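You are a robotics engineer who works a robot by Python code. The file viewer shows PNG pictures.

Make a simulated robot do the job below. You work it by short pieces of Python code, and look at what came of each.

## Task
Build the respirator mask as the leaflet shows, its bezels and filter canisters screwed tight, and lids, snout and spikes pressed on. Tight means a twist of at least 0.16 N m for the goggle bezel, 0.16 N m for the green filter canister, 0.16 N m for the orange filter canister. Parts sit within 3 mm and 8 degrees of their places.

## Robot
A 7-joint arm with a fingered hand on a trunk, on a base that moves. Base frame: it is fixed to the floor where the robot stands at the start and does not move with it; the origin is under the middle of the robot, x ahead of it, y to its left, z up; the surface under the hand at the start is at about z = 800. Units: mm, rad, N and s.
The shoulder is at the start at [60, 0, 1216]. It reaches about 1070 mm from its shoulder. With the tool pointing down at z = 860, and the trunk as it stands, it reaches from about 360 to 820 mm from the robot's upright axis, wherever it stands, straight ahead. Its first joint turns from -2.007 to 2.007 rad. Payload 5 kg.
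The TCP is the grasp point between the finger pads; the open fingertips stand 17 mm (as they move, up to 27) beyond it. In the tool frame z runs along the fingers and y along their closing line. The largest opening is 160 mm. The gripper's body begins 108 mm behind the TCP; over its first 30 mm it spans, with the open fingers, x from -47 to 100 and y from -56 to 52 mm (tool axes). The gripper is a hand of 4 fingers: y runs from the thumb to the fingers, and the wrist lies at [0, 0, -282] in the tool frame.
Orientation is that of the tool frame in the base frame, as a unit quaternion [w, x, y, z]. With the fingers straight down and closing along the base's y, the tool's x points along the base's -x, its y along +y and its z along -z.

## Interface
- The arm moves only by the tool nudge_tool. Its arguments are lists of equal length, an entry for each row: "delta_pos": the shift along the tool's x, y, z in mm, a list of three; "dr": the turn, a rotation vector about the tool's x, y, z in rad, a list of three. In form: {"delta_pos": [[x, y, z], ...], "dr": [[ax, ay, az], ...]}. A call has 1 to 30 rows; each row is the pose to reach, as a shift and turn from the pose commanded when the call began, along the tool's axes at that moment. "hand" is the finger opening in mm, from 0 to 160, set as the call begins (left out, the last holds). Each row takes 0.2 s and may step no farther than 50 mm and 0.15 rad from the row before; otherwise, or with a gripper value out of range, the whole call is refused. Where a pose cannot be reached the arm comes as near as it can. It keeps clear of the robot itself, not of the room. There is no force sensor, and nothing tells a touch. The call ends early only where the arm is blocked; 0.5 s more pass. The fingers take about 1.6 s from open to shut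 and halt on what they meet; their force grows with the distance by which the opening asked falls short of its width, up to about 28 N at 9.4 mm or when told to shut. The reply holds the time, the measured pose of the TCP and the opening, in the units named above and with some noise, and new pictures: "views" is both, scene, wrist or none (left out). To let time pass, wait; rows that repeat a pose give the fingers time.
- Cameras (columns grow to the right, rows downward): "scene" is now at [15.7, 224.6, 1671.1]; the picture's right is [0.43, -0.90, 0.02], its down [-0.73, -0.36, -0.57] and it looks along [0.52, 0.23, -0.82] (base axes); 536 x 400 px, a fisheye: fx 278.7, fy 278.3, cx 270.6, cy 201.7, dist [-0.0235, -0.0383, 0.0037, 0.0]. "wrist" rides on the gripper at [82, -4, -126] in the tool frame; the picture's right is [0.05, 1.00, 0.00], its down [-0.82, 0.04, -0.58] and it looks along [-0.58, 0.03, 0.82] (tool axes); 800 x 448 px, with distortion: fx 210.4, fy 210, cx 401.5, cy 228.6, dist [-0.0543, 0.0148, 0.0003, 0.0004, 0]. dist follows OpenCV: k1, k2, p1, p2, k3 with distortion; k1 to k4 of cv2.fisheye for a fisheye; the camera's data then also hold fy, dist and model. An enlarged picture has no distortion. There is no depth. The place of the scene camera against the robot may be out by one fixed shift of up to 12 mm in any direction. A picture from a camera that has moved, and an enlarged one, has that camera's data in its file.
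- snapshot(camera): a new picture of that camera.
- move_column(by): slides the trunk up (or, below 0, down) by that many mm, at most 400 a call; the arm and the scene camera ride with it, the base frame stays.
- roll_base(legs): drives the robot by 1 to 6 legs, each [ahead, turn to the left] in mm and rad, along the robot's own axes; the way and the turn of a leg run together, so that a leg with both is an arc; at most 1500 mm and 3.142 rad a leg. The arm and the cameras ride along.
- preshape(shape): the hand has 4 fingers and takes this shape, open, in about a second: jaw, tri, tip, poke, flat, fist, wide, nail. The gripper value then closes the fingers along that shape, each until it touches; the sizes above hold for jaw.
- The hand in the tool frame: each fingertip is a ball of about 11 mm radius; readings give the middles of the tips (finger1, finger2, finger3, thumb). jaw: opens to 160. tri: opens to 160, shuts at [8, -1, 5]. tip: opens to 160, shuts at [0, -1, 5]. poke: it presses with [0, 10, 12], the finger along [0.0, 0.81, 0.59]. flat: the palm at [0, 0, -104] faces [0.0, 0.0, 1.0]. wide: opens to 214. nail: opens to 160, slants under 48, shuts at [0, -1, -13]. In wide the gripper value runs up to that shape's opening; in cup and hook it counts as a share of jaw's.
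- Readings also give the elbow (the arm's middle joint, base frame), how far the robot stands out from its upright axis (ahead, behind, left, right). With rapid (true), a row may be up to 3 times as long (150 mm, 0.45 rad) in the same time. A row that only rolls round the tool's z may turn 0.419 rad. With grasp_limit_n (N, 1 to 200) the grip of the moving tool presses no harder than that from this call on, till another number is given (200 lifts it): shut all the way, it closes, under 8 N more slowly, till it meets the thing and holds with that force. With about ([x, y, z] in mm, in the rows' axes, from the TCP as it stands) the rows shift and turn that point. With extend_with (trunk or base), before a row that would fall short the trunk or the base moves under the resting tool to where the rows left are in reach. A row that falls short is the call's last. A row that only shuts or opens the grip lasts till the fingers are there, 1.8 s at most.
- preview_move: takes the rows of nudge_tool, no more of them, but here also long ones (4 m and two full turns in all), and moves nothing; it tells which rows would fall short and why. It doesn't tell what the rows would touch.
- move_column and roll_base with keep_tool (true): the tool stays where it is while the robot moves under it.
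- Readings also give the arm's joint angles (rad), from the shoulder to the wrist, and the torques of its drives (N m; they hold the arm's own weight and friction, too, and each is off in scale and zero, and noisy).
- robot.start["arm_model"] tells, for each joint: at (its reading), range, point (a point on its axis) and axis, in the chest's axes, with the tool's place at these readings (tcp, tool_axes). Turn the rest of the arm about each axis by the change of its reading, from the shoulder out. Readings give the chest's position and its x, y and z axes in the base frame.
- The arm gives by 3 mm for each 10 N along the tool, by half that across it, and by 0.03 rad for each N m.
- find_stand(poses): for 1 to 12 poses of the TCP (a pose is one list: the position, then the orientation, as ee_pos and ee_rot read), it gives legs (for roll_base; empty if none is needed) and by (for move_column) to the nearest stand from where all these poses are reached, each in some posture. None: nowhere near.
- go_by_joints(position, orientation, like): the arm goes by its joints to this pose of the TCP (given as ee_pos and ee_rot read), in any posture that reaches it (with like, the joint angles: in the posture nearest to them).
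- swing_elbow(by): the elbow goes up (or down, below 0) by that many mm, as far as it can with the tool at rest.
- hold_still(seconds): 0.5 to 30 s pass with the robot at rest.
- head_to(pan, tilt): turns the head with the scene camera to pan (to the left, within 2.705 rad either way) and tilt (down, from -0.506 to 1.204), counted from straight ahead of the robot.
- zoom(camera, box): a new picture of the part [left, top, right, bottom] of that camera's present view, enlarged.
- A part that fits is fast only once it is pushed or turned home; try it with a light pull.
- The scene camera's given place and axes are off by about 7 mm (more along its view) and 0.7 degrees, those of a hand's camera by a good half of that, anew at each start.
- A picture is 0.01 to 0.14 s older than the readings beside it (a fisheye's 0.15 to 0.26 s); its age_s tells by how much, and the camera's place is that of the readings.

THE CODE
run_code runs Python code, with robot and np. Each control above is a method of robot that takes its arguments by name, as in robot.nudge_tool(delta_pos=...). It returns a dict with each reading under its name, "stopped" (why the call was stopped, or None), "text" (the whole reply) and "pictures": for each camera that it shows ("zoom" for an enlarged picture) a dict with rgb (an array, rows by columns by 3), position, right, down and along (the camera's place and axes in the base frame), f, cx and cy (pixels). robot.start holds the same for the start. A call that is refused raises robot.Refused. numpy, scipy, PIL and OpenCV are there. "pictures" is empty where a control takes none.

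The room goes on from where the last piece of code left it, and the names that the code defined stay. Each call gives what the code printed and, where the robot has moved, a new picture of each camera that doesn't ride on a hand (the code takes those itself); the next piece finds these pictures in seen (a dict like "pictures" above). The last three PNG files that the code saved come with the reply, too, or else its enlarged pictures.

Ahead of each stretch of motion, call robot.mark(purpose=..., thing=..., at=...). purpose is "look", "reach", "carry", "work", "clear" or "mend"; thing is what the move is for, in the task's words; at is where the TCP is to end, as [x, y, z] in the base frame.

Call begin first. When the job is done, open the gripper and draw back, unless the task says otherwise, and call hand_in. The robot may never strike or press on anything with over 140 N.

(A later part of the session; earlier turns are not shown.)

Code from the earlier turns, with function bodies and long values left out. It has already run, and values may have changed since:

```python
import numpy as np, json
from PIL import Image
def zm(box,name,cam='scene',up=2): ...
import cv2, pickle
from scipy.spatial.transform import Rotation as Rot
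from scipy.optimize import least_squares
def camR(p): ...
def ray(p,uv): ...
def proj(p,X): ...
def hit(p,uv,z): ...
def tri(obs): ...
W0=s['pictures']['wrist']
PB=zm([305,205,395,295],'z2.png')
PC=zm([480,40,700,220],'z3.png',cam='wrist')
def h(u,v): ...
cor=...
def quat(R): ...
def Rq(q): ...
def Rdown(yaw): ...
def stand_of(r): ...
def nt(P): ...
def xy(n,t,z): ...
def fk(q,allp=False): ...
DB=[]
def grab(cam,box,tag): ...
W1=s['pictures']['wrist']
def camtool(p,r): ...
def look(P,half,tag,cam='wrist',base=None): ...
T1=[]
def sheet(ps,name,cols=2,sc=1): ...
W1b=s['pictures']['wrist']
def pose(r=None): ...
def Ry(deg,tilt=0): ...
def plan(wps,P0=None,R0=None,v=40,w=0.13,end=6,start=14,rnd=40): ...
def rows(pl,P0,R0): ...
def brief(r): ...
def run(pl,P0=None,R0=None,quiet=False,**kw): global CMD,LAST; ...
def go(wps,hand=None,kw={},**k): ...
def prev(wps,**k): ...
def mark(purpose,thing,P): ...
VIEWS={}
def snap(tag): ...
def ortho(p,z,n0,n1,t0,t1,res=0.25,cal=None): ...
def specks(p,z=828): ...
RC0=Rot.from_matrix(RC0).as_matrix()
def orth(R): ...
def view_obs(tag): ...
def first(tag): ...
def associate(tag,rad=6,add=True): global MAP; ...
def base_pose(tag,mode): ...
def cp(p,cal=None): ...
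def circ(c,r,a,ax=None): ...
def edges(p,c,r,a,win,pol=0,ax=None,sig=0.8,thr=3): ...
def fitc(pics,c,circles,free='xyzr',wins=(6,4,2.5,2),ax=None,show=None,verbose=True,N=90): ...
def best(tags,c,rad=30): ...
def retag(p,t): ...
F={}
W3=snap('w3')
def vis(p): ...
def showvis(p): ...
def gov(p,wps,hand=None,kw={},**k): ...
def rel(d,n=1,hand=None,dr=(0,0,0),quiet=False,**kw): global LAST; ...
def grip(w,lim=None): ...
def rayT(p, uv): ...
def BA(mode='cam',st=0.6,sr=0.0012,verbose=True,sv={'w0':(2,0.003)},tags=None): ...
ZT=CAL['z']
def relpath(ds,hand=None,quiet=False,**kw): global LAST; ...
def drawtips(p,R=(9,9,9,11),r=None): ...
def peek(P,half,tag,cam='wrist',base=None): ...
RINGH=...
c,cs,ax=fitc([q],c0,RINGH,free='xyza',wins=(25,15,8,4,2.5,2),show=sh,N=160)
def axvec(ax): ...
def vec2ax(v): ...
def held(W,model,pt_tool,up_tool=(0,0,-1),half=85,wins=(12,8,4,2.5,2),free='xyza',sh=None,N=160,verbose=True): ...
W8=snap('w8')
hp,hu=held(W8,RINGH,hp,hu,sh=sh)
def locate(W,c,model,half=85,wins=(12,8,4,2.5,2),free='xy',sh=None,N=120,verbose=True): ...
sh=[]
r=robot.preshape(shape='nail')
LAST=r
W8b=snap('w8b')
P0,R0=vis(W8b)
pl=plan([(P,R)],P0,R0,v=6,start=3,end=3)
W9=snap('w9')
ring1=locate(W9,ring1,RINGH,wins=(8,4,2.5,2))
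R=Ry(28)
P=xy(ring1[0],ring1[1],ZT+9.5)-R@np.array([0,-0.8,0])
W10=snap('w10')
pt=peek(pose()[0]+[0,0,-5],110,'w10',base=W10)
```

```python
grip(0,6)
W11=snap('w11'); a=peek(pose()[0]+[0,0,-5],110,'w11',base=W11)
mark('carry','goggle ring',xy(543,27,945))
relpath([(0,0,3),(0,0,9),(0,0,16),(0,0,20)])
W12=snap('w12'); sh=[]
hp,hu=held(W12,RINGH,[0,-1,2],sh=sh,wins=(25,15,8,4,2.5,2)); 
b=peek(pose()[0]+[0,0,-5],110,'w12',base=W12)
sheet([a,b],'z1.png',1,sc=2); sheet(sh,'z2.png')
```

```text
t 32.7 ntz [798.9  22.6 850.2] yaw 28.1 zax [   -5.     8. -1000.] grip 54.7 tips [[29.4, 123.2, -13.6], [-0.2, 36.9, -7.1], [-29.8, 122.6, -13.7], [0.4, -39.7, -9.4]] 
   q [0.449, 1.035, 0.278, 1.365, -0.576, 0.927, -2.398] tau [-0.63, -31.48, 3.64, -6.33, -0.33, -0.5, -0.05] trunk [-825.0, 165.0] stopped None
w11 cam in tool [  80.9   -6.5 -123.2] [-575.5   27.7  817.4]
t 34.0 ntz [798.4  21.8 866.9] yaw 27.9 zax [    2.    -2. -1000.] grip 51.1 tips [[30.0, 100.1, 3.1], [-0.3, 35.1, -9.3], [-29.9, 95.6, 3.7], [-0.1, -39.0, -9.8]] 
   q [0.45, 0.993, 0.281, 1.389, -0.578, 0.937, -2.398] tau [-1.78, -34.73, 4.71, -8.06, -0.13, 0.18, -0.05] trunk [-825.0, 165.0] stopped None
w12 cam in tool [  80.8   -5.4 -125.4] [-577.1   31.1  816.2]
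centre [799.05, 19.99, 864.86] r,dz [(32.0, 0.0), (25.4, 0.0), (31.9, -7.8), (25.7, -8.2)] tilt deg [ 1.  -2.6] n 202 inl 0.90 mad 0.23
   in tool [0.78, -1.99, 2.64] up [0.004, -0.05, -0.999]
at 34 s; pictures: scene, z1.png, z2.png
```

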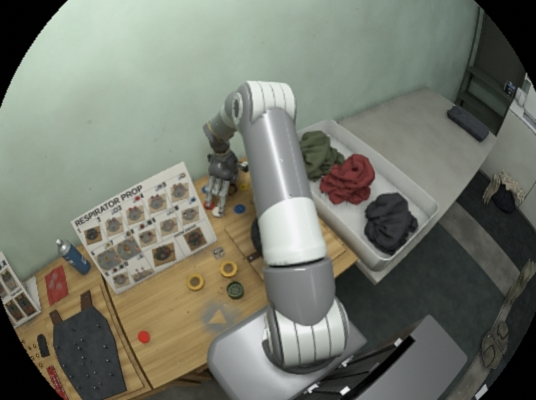

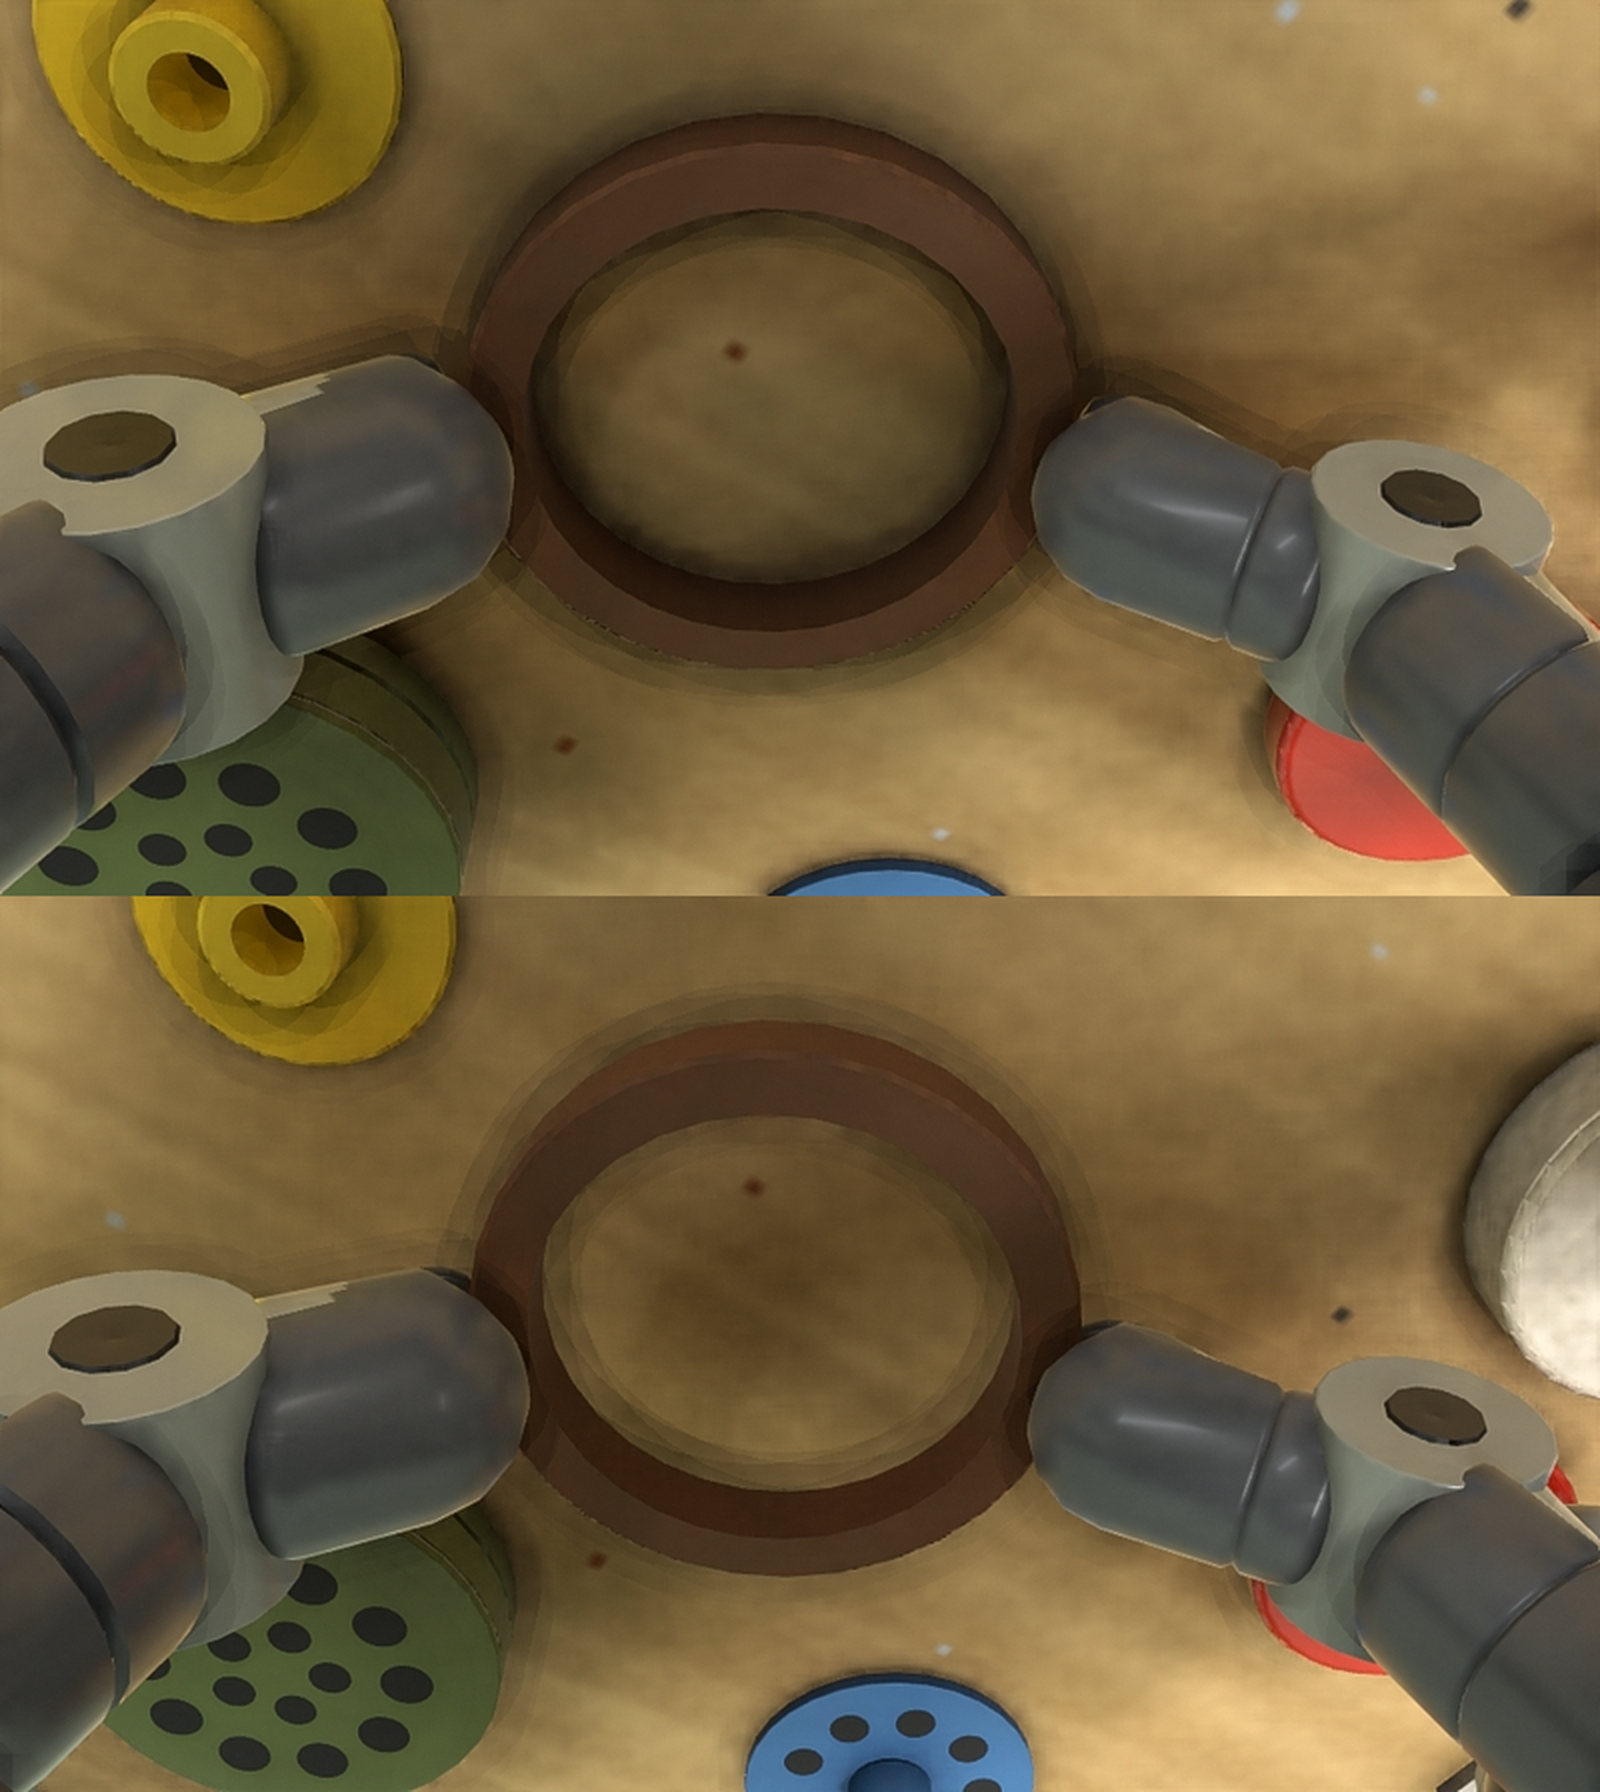

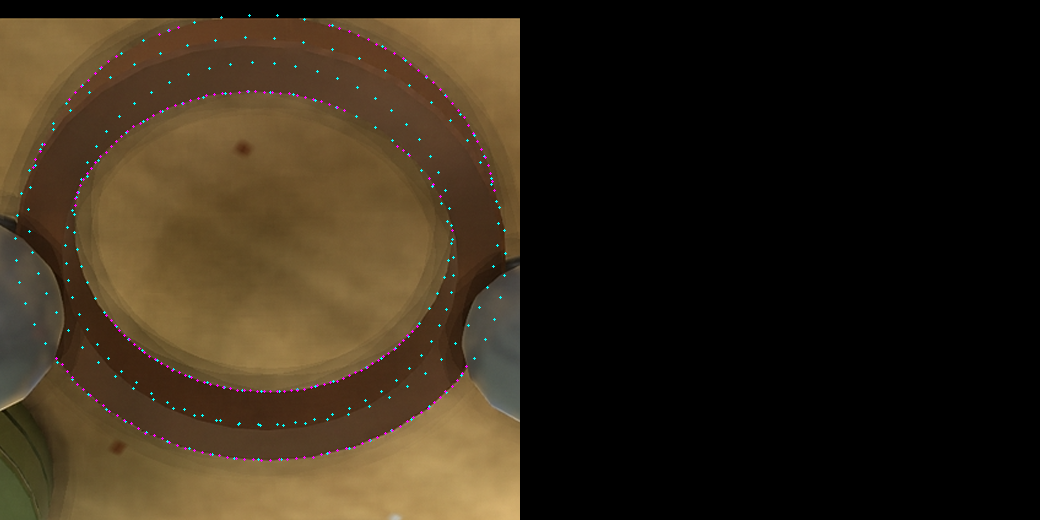

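```python
PBc,PCc=cp(retag(PB,'s0')),cp(retag(PC,'w0'))
for k,(a,b) in cor.items():
    X,e=tri([(PBc,h(*a)),(PCc,h(*b))]); F[k]=nt(X)
print({k:v for k,v in F.items()})
def level(R,u):
    a=R@np.array(u); v=np.cross(a,[0,0,1.]); return Rot.from_rotvec(v/np.linalg.norm(v)*np.arcsin(np.linalg.norm(v))).as_matrix()@R
ZG=F['gL'][2]+12.1
R=level(Ry(12),hu); P=xy(F['gL'][0],F['gL'][1],ZG+8+10)-R@hp; print(nt(P))
P0,R0=vis(W12)
gov(W12,[(P0+xy(-25,0,55),None),(P+xy(60,0,12),R),(P,R)],v=28,start=7,end=4)
W13=snap('w13'); showvis(W13); sh=[]
hp,hu=held(W13,RINGH,hp,hu,sh=sh,half=100)
b=peek(pose()[0]+[0,0,-15],110,'w13',base=W13)
sheet([b,W13],'z1.png',1,sc=2); sheet(sh,'z2.png')
```

```text
{'rivL': array([508.9, 116.6, 854.5]), 'rivR': array([ 501.8, -147.1,  854.5]), 'gnip': array([452.4,  61.2, 921.3]), 'onip': array([448. , -88.3, 921.3]), 'pin': array([414.7, -12.6, 930.1]), 'gL': array([542.4,  26.5, 928.3]), 'gR': array([539.5, -59.5, 928.7]), 'spL': array([604.9,   7. , 911.4]), 'tab1': array([ 362.1, -168.6,  838.5]), 'tab2': array([ 394.5, -170.3,  838.6]), 'm1': array([466.5, -12.2, 916.3]), 'm2': array([465.6, -39.3, 914.4]), 'm3': array([504.2, -38. , 916.7]), 'm4': array([411.5, -48.9, 898.2])}
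[542.7  28.7 960.9]
t 37.5 ntz [543.4  28.9 960.3] yaw 11.9 zax [   4.  -52. -999.] grip 50.8 tips [[30.5, 94.9, 4.2], [-0.3, 35.1, -9.3], [-30.5, 95.5, 4.3], [-0.1, -39.0, -9.8]] 
   q [0.637, 0.365, 0.253, 2.272, -0.431, 0.585, -2.112] tau [-0.41, -20.44, 2.1, -6.24, -0.24, 0.09, -0.08] trunk [-825.0, 165.0] stopped None
w13 cam in tool [  79.6   -4.3 -125.2] [-576.8   29.7  816.4]
vis ntz [544.7  30.3 960.6] yaw 12.1 zax [   4.  -53. -999.]
centre [542.41, 27.95, 959.06] r,dz [(32.0, 0.0), (25.4, 0.0), (31.9, -7.8), (25.7, -8.2)] tilt deg [-2.7  0.4] n 121 inl 0.91 mad 0.25
   in tool [2.75, -1.7, 1.69] up [0.051, -0.037, -0.998]
at 37 s; pictures: scene, z1.png, z2.png
```

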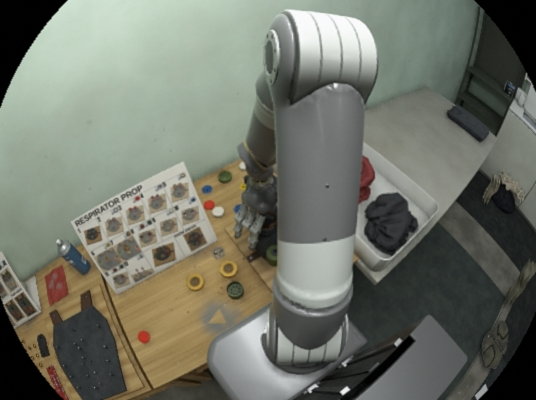

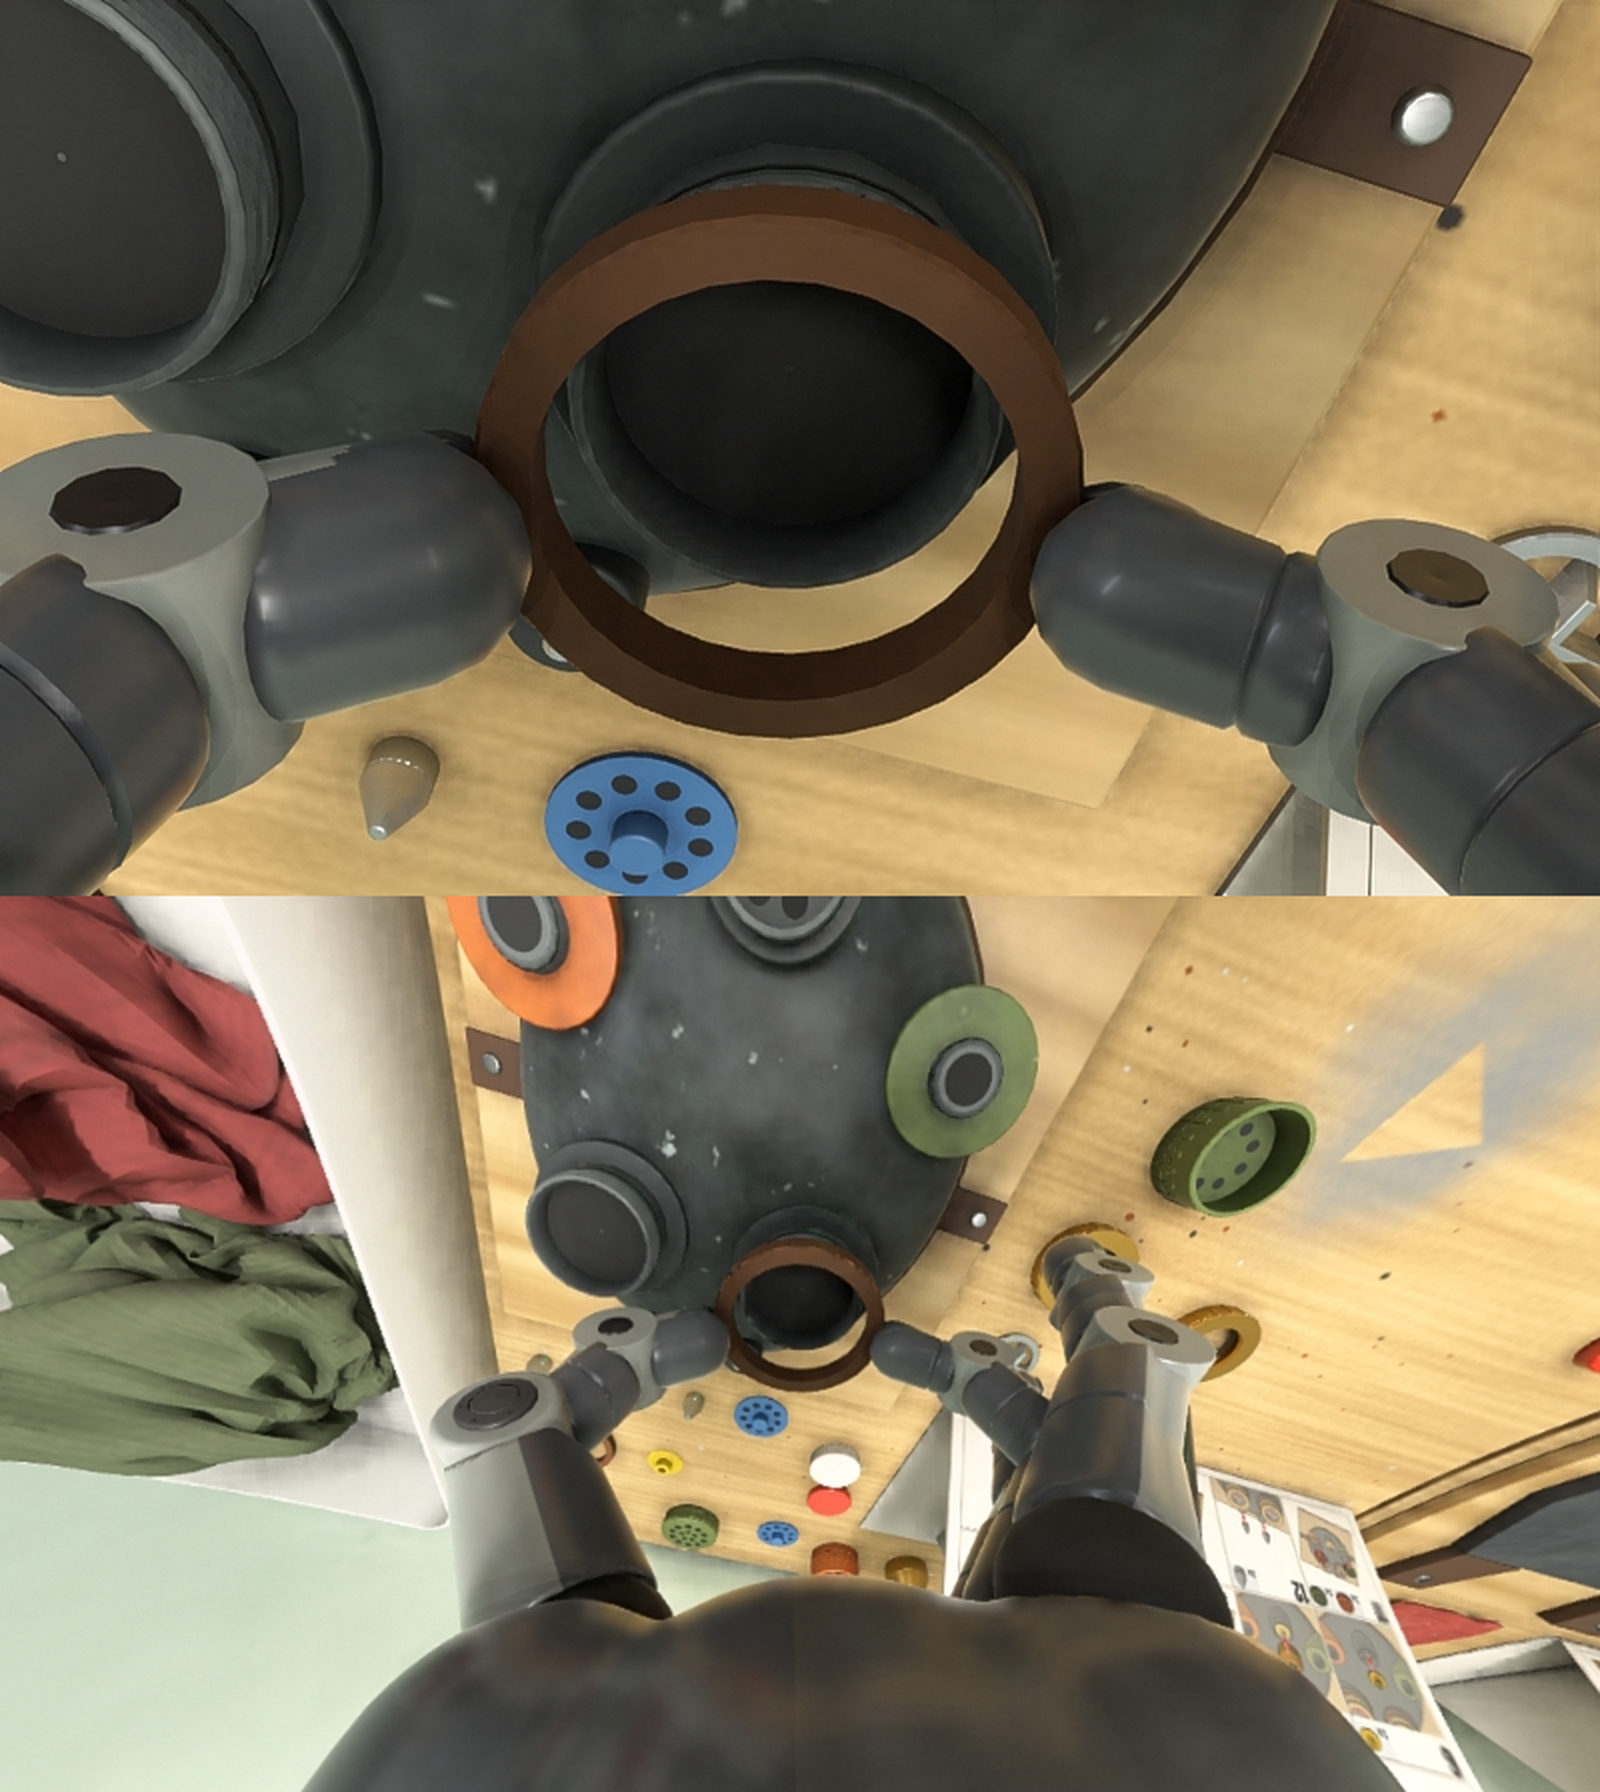

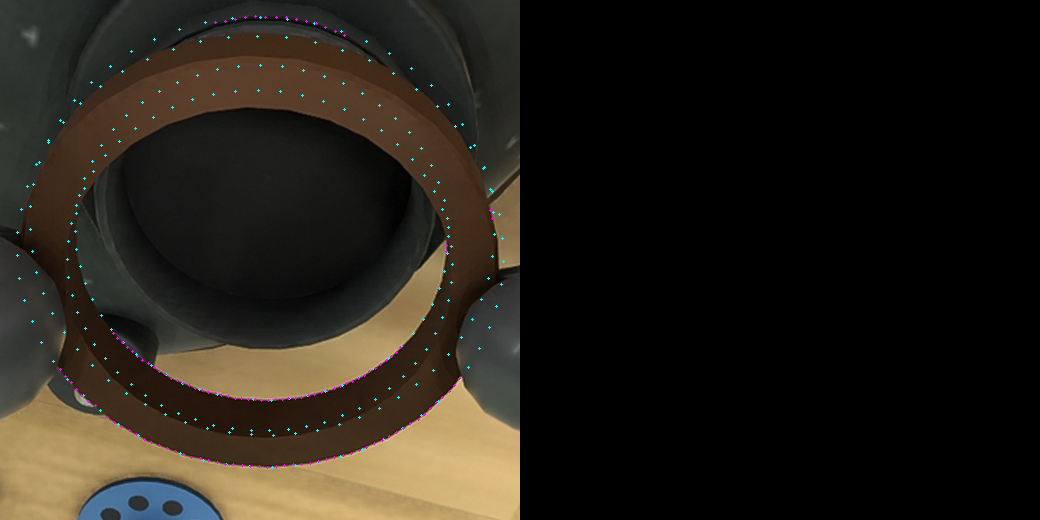

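```python
RINGH=[dict(r=32,dz=0,arc='far',w=70),dict(r=25.4,dz=0,arc='near',w=80),dict(r=31.9,dz=-7.8,arc='near',w=75),dict(r=25.7,dz=-8.2,arc='far',w=60),dict(r=32,dz=0,arc='near',w=50,thr=2)]
sh=[]
hp,hu=held(W13,RINGH,[0.78,-1.99,2.64],[0.004,-0.05,-0.999],sh=sh,half=100,wins=(5,3,2))
T13=[look(xy(*c),half,'w13',base=W13) for c,half in [((430,200,838),130),((500,330,838),130),((740,-40,838),100),((542,26,930),100),((540,-59,930),100),((452,61,915),110),((448,-88,915),130),((470,-12,915),130)]]
associate('w13'); CAL=BA(); ZT=CAL['z']
GOG=[dict(r=24.5,dz=0,arc='far',w=50),dict(r=23,dz=0,arc='near',pol=1),dict(r=32.3,dz=-21.5,arc='near',fz=True,pol=-1),dict(r=22,dz=-12,arc='far',fz=True,w=60,thr=1)]
for k in ('gL','gR'):
    c=F[k]+[0,0,12]; pics=best(['w13','w1','w0','s0'],c); fitc(pics,c,GOG,show=sh,wins=(4,3,2))
sheet(sh,'z1.png',3)
```

```text
centre [544.42, 28.26, 958.33] r,dz [(32.0, 0.0), (25.4, 0.0), (31.9, -7.8), (25.7, -8.2), (32.0, 0.0)] tilt deg [0.5 0.9] n 280 inl 0.87 mad 0.29
   in tool [0.72, -1.78, 2.4] up [-0.005, -0.039, -0.999]
w13 47 matched 33
cam cost 63.0 z 838.58 +- 0.57 he [ 0.1  0.7 -7.1 -5.4  4.   2. ] [0.8 0.9 0.7 0.6 1.5 2. ] TC [  84.8   -4.9 -131. ]
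   w1 47 rms px 0.06 [0.3 0.6 0.5] [-0.7 -0.8 -0.6]
   w2 30 rms px 0.04 [ 0.5 -0.1 -0.4] [-0.1  0.5  1.7]
   w0 25 rms px 0.05 [ 0.6  1.1 -0. ] [ 0.5 -0.5 -0.6]
   s0 55 rms px 0.11 [ 3.4 -3.3 -9.7] [  3.9  -4.7 -20. ]
   w3 10 rms px 0.04 [ 0.4 -0.1  0.2] [ 0.2  0.2 -0.9]
   w4 8 rms px 0.02 [-0.6 -0.3  0.4] [-0.4 -0.1  1.5]
   w5 8 rms px 0.04 [-0.2  0.2 -0.3] [-0.1 -0.1 -0.9]
   w13 33 rms px 0.05 [-0.5 -0.5 -0.4] [ 1.   0.1 -0.7]
centre [541.85, 26.89, 940.71] r,dz [(23.83, 0.0), (22.99, 0.0), (32.2, -21.56), (21.9, -11.79)]  n 445 inl 0.91 mad 0.23
centre [539.31, -58.92, 940.64] r,dz [(23.8, 0.0), (23.05, 0.0), (32.28, -21.37), (23.36, -13.71)]  n 436 inl 0.88 mad 0.26
at 37 s; pictures: z1.png
```

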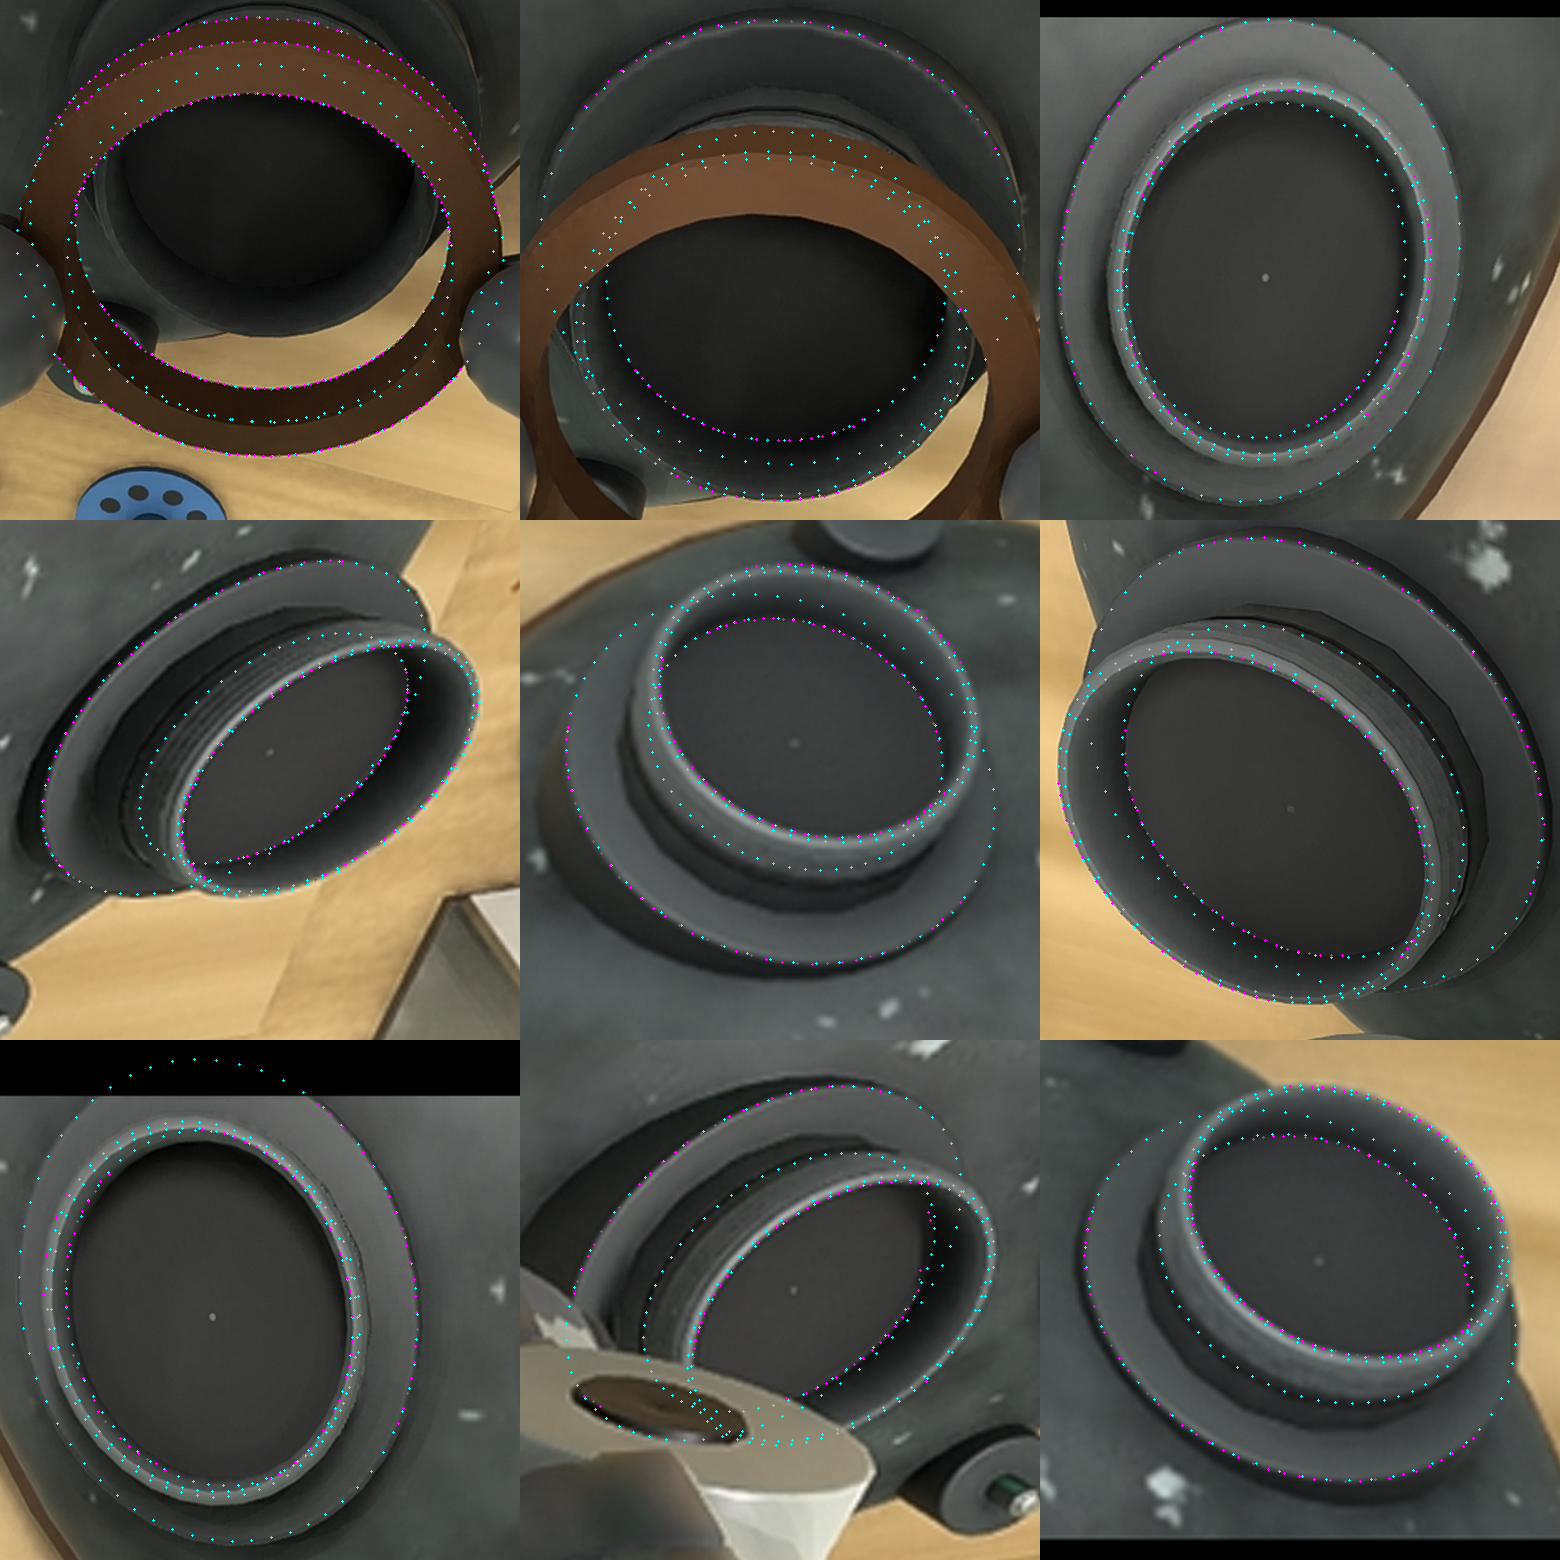

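```python
TC=np.array([84.6,-5.2,-131.0]); RC=RC0@Rot.from_rotvec(np.array([-5.4,4.0,0.5])/1000).as_matrix()
def loc(W,k=3,half=120,verbose=True):
    """camera pose of view W from the paint specks on the bench"""
    tag=W['tag']; CAL['C'].pop(tag,None); M=np.c_[CAL['M'],np.full(len(CAL['M']),CAL['z'])]; q=cp(W)
    c=(M-q['position'])@camR(q); ok=(c[:,2]>40)&(np.abs(c[:,0]/c[:,2])<1.9)&(np.abs(c[:,1]/c[:,2])<1.1)
    U=proj(q,M[ok]); im=W['rgb'].astype(float); good=[]
    for u in U:
        x,y=int(u[0]),int(u[1])
        if 6<x<794 and 6<y<442:
            b=np.median(im[y-5:y+6,x-5:x+6].reshape(-1,3),axis=0)
            if b[0]>110 and b[0]>b[2]*1.35 and b[0]<b[1]*1.4 and b[0]>b[1]: good.append(u)
    U=np.array(good); O=[]; hv=half*0.56
    for i in range(k):
        if len(U)<2: break
        cand=[(np.clip(u[0]+dx,half,800-half),np.clip(u[1]+dy,hv,448-hv)) for u in U for dx in(-60,0,60) for dy in(-35,0,35)]
        ins=[(np.abs(U[:,0]-x)<half*0.85)&(np.abs(U[:,1]-y)<hv*0.85) for x,y in cand]; j=int(np.argmax([m.sum() for m in ins])); x,y=cand[j]; U=U[~ins[j]]
        p=grab('wrist',[x-half,y-hv,x+half,y+hv],tag); DB.pop(); pq=cp(p)
        for uv,sz,kd in specks(pq,CAL['z']):
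            X=hit(pq,uv,CAL['z'])[0]; d=np.linalg.norm(M-X,axis=1)
            if d.min()<3.5: O.append(np.r_[(uv-[p['cx'],p['cy']])/p['f'],p['f'],M[d.argmin()]])
    O=np.array(O); P0,R0=q['position'],camR(q)
    if len(O)<3: print('loc: only',len(O),'specks'); return None
    def f(x,raw=False):
        c=(O[:,3:]-P0-x[:3])@(Rot.from_rotvec(x[3:]/1000).as_matrix()@R0); e=((c[:,:2]/c[:,2:]-O[:,:2])*O[:,2:3])
        if raw: return np.linalg.norm(e,axis=1)
        e=e.ravel()/0.2; return np.r_[np.sign(e)*np.sqrt(4*np.log1p(e**2/4)),x[:3]/1.0,x[3:]/1.5]
    def g(x):
        c=(O[:,3:]-P0-x[:3])@(Rot.from_rotvec(x[3:]/1000).as_matrix()@R0); return np.r_[((c[:,:2]/c[:,2:]-O[:,:2])*O[:,2:3]).ravel(),x[:3]/3,x[3:]/4.5]
    x=least_squares(g,np.zeros(6),loss='soft_l1',f_scale=0.5).x; s_=least_squares(f,x); x=s_.x; e=f(x,True)
    sd=np.sqrt(np.diag(np.linalg.inv(s_.jac.T@s_.jac)))
    CAL['C'][tag]=(P0+x[:3],Rot.from_rotvec(x[3:]/1000).as_matrix()@R0)
    if verbose: print('loc',len(O),'specks, good',(e<0.6).sum(),'shift',nt(x[:3]),nt(x[3:]),'sd',sd[:3].round(2).tolist())
    return x
NV=[13]
def see(k=3):
    NV[0]+=1; tag='w%d'%NV[0]
    p=dict(robot.snapshot(camera='wrist')['pictures']['wrist']); p['cam']='wrist';p['tag']=tag;p['ee']=pose();p['tips']=np.array(LAST['fingertips']); VIEWS[tag]=p
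    if k: loc(p,k)
    showvis(p); return p
SEAT={'gL':np.array([541.85,26.89,940.7]),'gR':np.array([539.31,-58.92,940.65])}
hp,hu=held(W13,RINGH,hp,hu,half=100,wins=(5,3,2))
R=level(Ry(12),hu); P=xy(*(SEAT['gL']+[0,0,8+1.5]))-R@hp
gov(W13,[(P,R)],v=4,start=3,end=2)
W=see(); sh=[]
hp,hu=held(W,RINGH,hp,hu,sh=sh,half=100,wins=(5,3,2))
sheet([peek(pose()[0]+[0,0,-10],100,W['tag'],base=W)],'z1.png',1,sc=2)
```

```text
centre [543.38, 27.5, 957.98] r,dz [(32.0, 0.0), (25.4, 0.0), (31.9, -7.8), (25.7, -8.2), (32.0, 0.0)] tilt deg [0.5 0.8] n 278 inl 0.86 mad 0.27
   in tool [1.11, -1.81, 2.39] up [-0.005, -0.04, -0.999]
t 38.4 ntz [541.6  28.1 952.6] yaw 11.8 zax [  11.  -36. -999.] grip 50.8 tips [[30.5, 94.9, 4.2], [-0.3, 35.1, -9.3], [-30.5, 95.5, 4.3], [-0.1, -39.0, -9.8]] 
   q [0.654, 0.382, 0.257, 2.278, -0.415, 0.557, -2.124] tau [-1.11, -21.66, 2.41, -5.68, -0.07, -0.05, -0.04] trunk [-825.0, 165.0] stopped None
loc 33 specks, good 33 shift [-0.2 -0.9  0.3] [ 0.   0.2 -0.7] sd [0.09, 0.04, 0.07]
vis ntz [542.6  28.3 952.7] yaw 12.0 zax [  11.  -40. -999.]
centre [541.9, 26.17, 950.49] r,dz [(32.0, 0.0), (25.4, 0.0), (31.9, -7.8), (25.7, -8.2), (32.0, 0.0)] tilt deg [0.2 0.1] n 285 inl 0.85 mad 0.29
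   in tool [1.14, -1.82, 2.29] up [-0.006, -0.04, -0.999]
at 38 s; pictures: scene, z1.png
```

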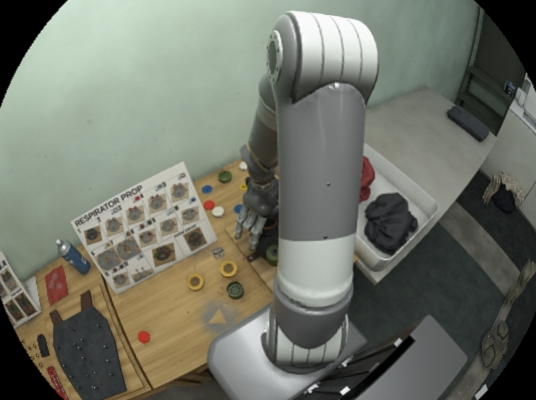

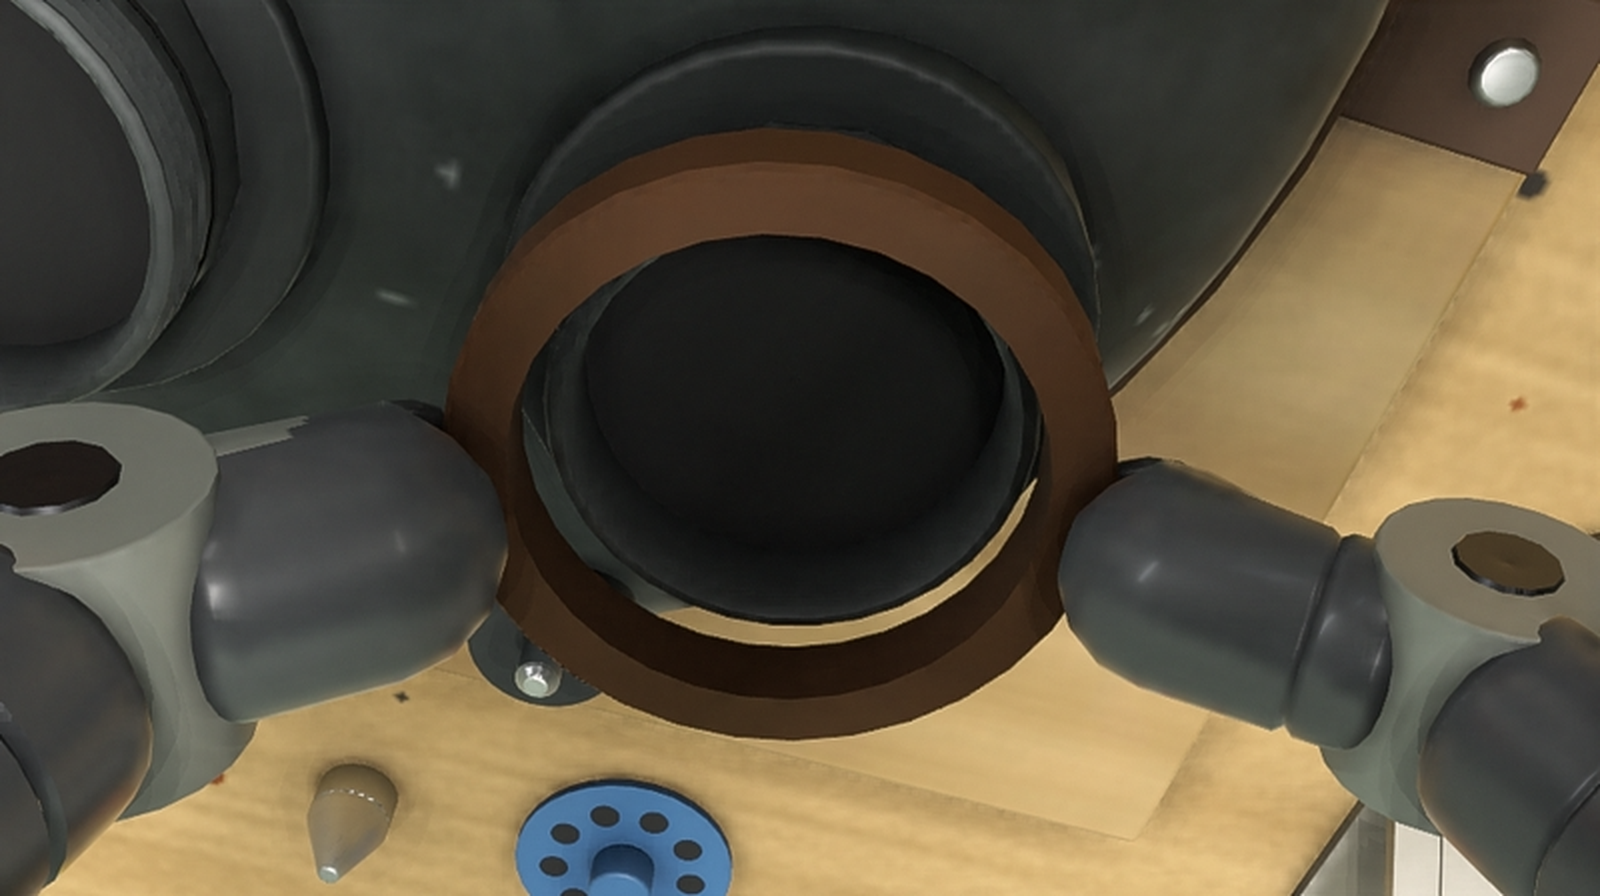

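```python
relpath([(0,0.7,-1),(0,0.8,-3),(0,0.8,-6),(0,0.8,-10),(0,0.8,-14),(0,0.8,-16)])
W=see(); sh=[]
hp,hu=held(W,RINGH,hp,hu,sh=sh,half=100,wins=(8,5,3,2))
sheet([peek(pose()[0]+[0,0,-10],100,W['tag'],base=W)],'z1.png',1,sc=2)
```

```text
t 39.8 ntz [541.2  28.5 937.2] yaw 11.8 zax [  11.  -36. -999.] grip 50.9 tips [[30.5, 94.9, 4.2], [-0.3, 35.1, -9.3], [-30.5, 95.5, 4.3], [-0.1, -39.0, -9.8]] 
   q [0.637, 0.417, 0.237, 2.283, -0.429, 0.511, -2.086] tau [-1.29, -21.23, 2.09, -5.57, -0.2, -0.07, -0.03] trunk [-825.0, 165.0] stopped None
loc 34 specks, good 34 shift [-0.1 -0.   0.3] [0.7 0.6 2.3] sd [0.08, 0.03, 0.06]
vis ntz [541.7  29.2 937.2] yaw 11.9 zax [  10.  -40. -999.]
centre [541.01, 27.13, 934.85] r,dz [(32.0, 0.0), (25.4, 0.0), (31.9, -7.8), (25.7, -8.2), (32.0, 0.0)] tilt deg [-0.   0.2] n 221 inl 0.85 mad 0.27
   in tool [1.09, -1.82, 2.41] up [-0.003, -0.037, -0.999]
at 40 s; pictures: scene, z1.png
```

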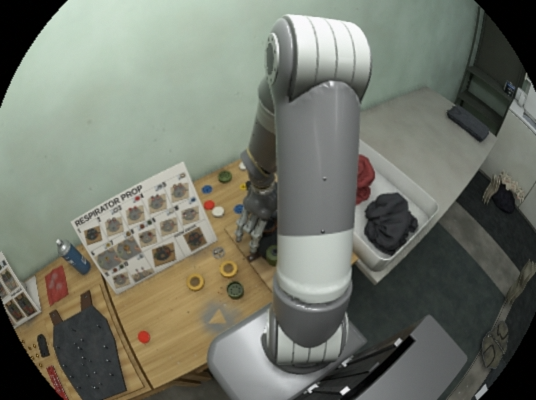

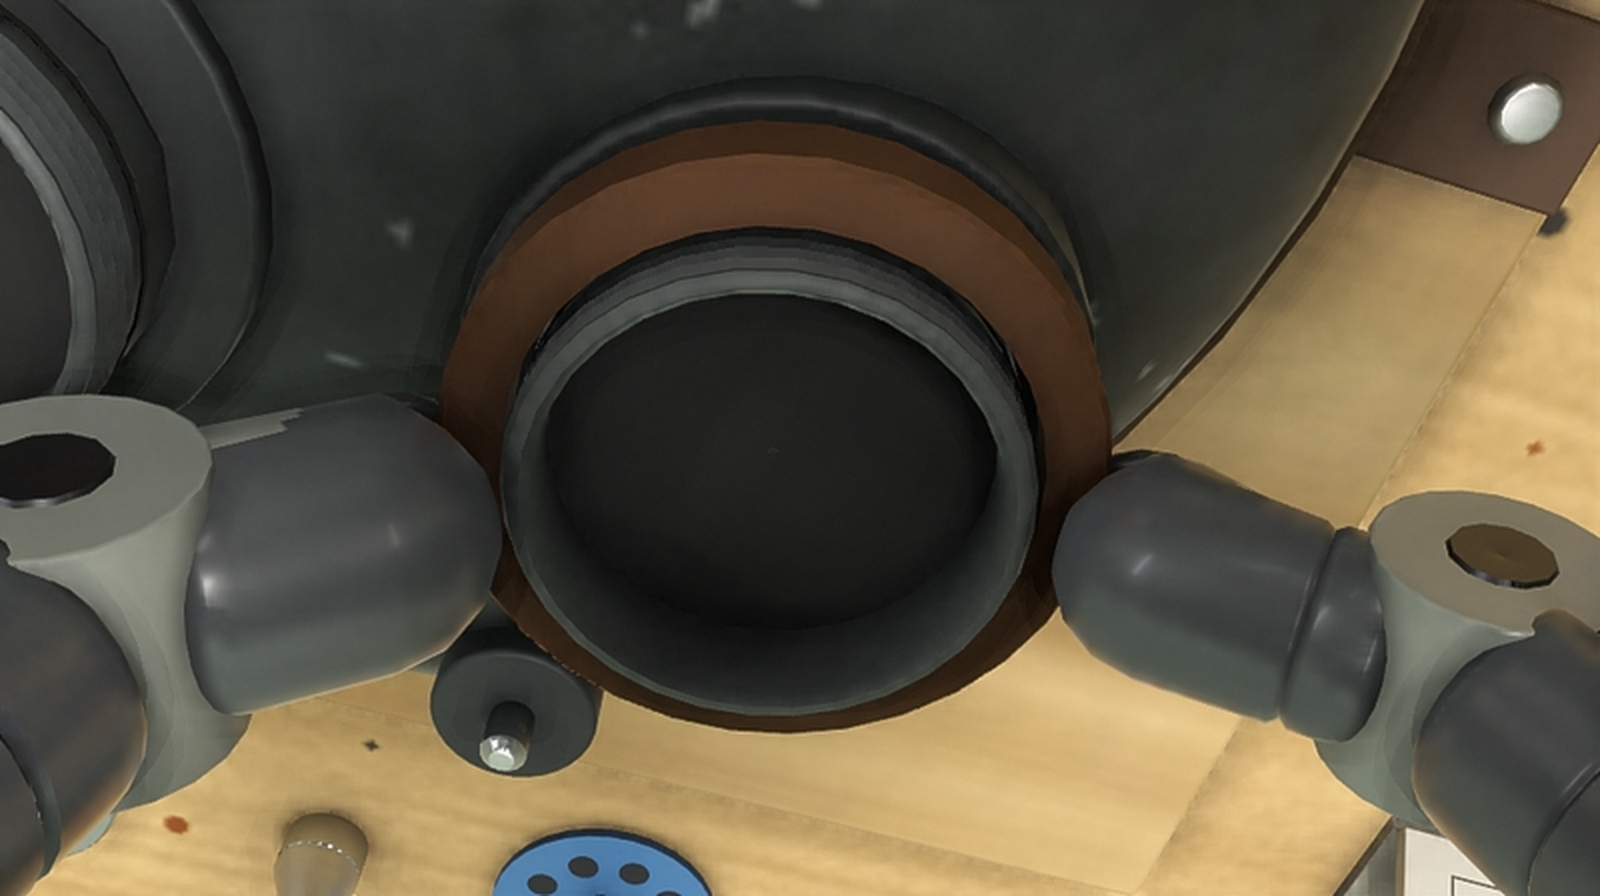

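```python
def toolpt(W,uv,x):
    q=dict(W); q['position']=TC; q['right'],q['down'],q['along']=RC.T
    d=ray(q,uv)[0]; return TC+d*(x-TC[0])/d[0]
for nm,Wv,L in (('nail51',W13,{'tDIP':((618,429),15),'tPIP':((492,506),15),'fDIP':((984,452),12.5),'sPIP':((1153,434),42.5),'sDIP':((1114,369),42.5)}),
               ('78',W3,{'tDIP':((627,427),15),'tPIP':((511,501),15),'fDIP':((993,442),12.5),'fPIP':((1068,524),12.5),'sPIP':((1218,458),42.5),'sDIP':((1214,396),42.5)}),
               ('160',W1b,{'tDIP':((530,423),15),'tPIP':((529,495),15),'fDIP':((1061,452),12.5),'fPIP':((1072,526),12.5)})):
    print(nm,{k:toolpt(Wv,h(*a),x) for k,(a,x) in L.items()})
# top view of the bench from the high pictures
def mosaic(ps,z,n0,n1,t0,t1,res):
    out=None
    for p in ps:
        o=ortho(cp(p),z,n0,n1,t0,t1,res); m=cv2.erode((o.sum(2)>0).astype(np.uint8),np.ones((5,5)))>0
        if out is None: out=np.zeros_like(o)
        out[m]=o[m]
    return out
def gridded(o,n0,n1,t0,t1,res,step=50):
    o=o.copy()
    for n in range(int(np.ceil(n0/step)*step),n1,step):
        y=int((n1-n)/res); cv2.line(o,(0,y),(o.shape[1],y),(0,255,255),1); cv2.putText(o,str(n),(2,y-2),0,0.5,(255,255,255),1)
    for t in range(int(np.ceil(t0/step)*step),t1,step):
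        x=int((t1-t)/res); cv2.line(o,(x,0),(x,o.shape[0]),(0,255,255),1); cv2.putText(o,str(t),(x+2,14),0,0.5,(255,255,255),1)
    return o
W1['tag']='w1';W1['cam']='wrist'
Image.fromarray(gridded(mosaic([W1]+T1,ZT,400,980,-260,620,0.55),400,980,-260,620,0.55)).save('z1.png')
W0['tag']='w0';W0['cam']='wrist'
# tray rim: a line along n seen from two sides
for z in (900,920,940,960):
    print(z,nt(hit(cp(W1),[h(585,200),h(620,400)],z)),nt(hit(cp(W0),[h(957,200),h(952,500)],z)))
```

```text
nail51 {'tDIP': array([ 15. , -57.8, -22.2]), 'tPIP': array([ 15. , -75.4, -58.2]), 'fDIP': array([ 12.5,  56. , -23.4]), 'sPIP': array([ 42.5,  71. , -58.7]), 'sDIP': array([ 42.5,  84.8, -23.6])}
78 {'tDIP': array([ 15. , -55.5, -20.9]), 'tPIP': array([ 15. , -72. , -56.2]), 'fDIP': array([ 12.5,  61.3, -17.2]), 'fPIP': array([ 12.5,  67. , -55.1]), 'sPIP': array([ 42.5,  78.9, -66.9]), 'sDIP': array([ 42.5, 103. , -37.9])}
160 {'tDIP': array([ 15. , -85.9, -20.6]), 'tPIP': array([ 15. , -68.8, -53.8]), 'fDIP': array([ 12.5,  82.6, -21.5]), 'fPIP': array([ 12.5,  67.7, -55.8])}
900 [[ 557.9 -188.2  900. ]
 [ 740.9 -199.5  900. ]] [[ 395.5 -199.7  900. ]
 [ 723.2 -211.8  900. ]]
920 [[ 556.5 -179.2  920. ]
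 [ 730.1 -190.   920. ]] [[ 392.9 -205.7  920. ]
 [ 703.9 -217.2  920. ]]
940 [[ 555.2 -170.3  940. ]
 [ 719.4 -180.4  940. ]] [[ 390.3 -211.7  940. ]
 [ 684.6 -222.5  940. ]]
960 [[ 553.8 -161.3  960. ]
 [ 708.7 -170.8  960. ]] [[ 387.7 -217.6  960. ]
 [ 665.2 -227.9  960. ]]
at 40 s; pictures: z1.png
```

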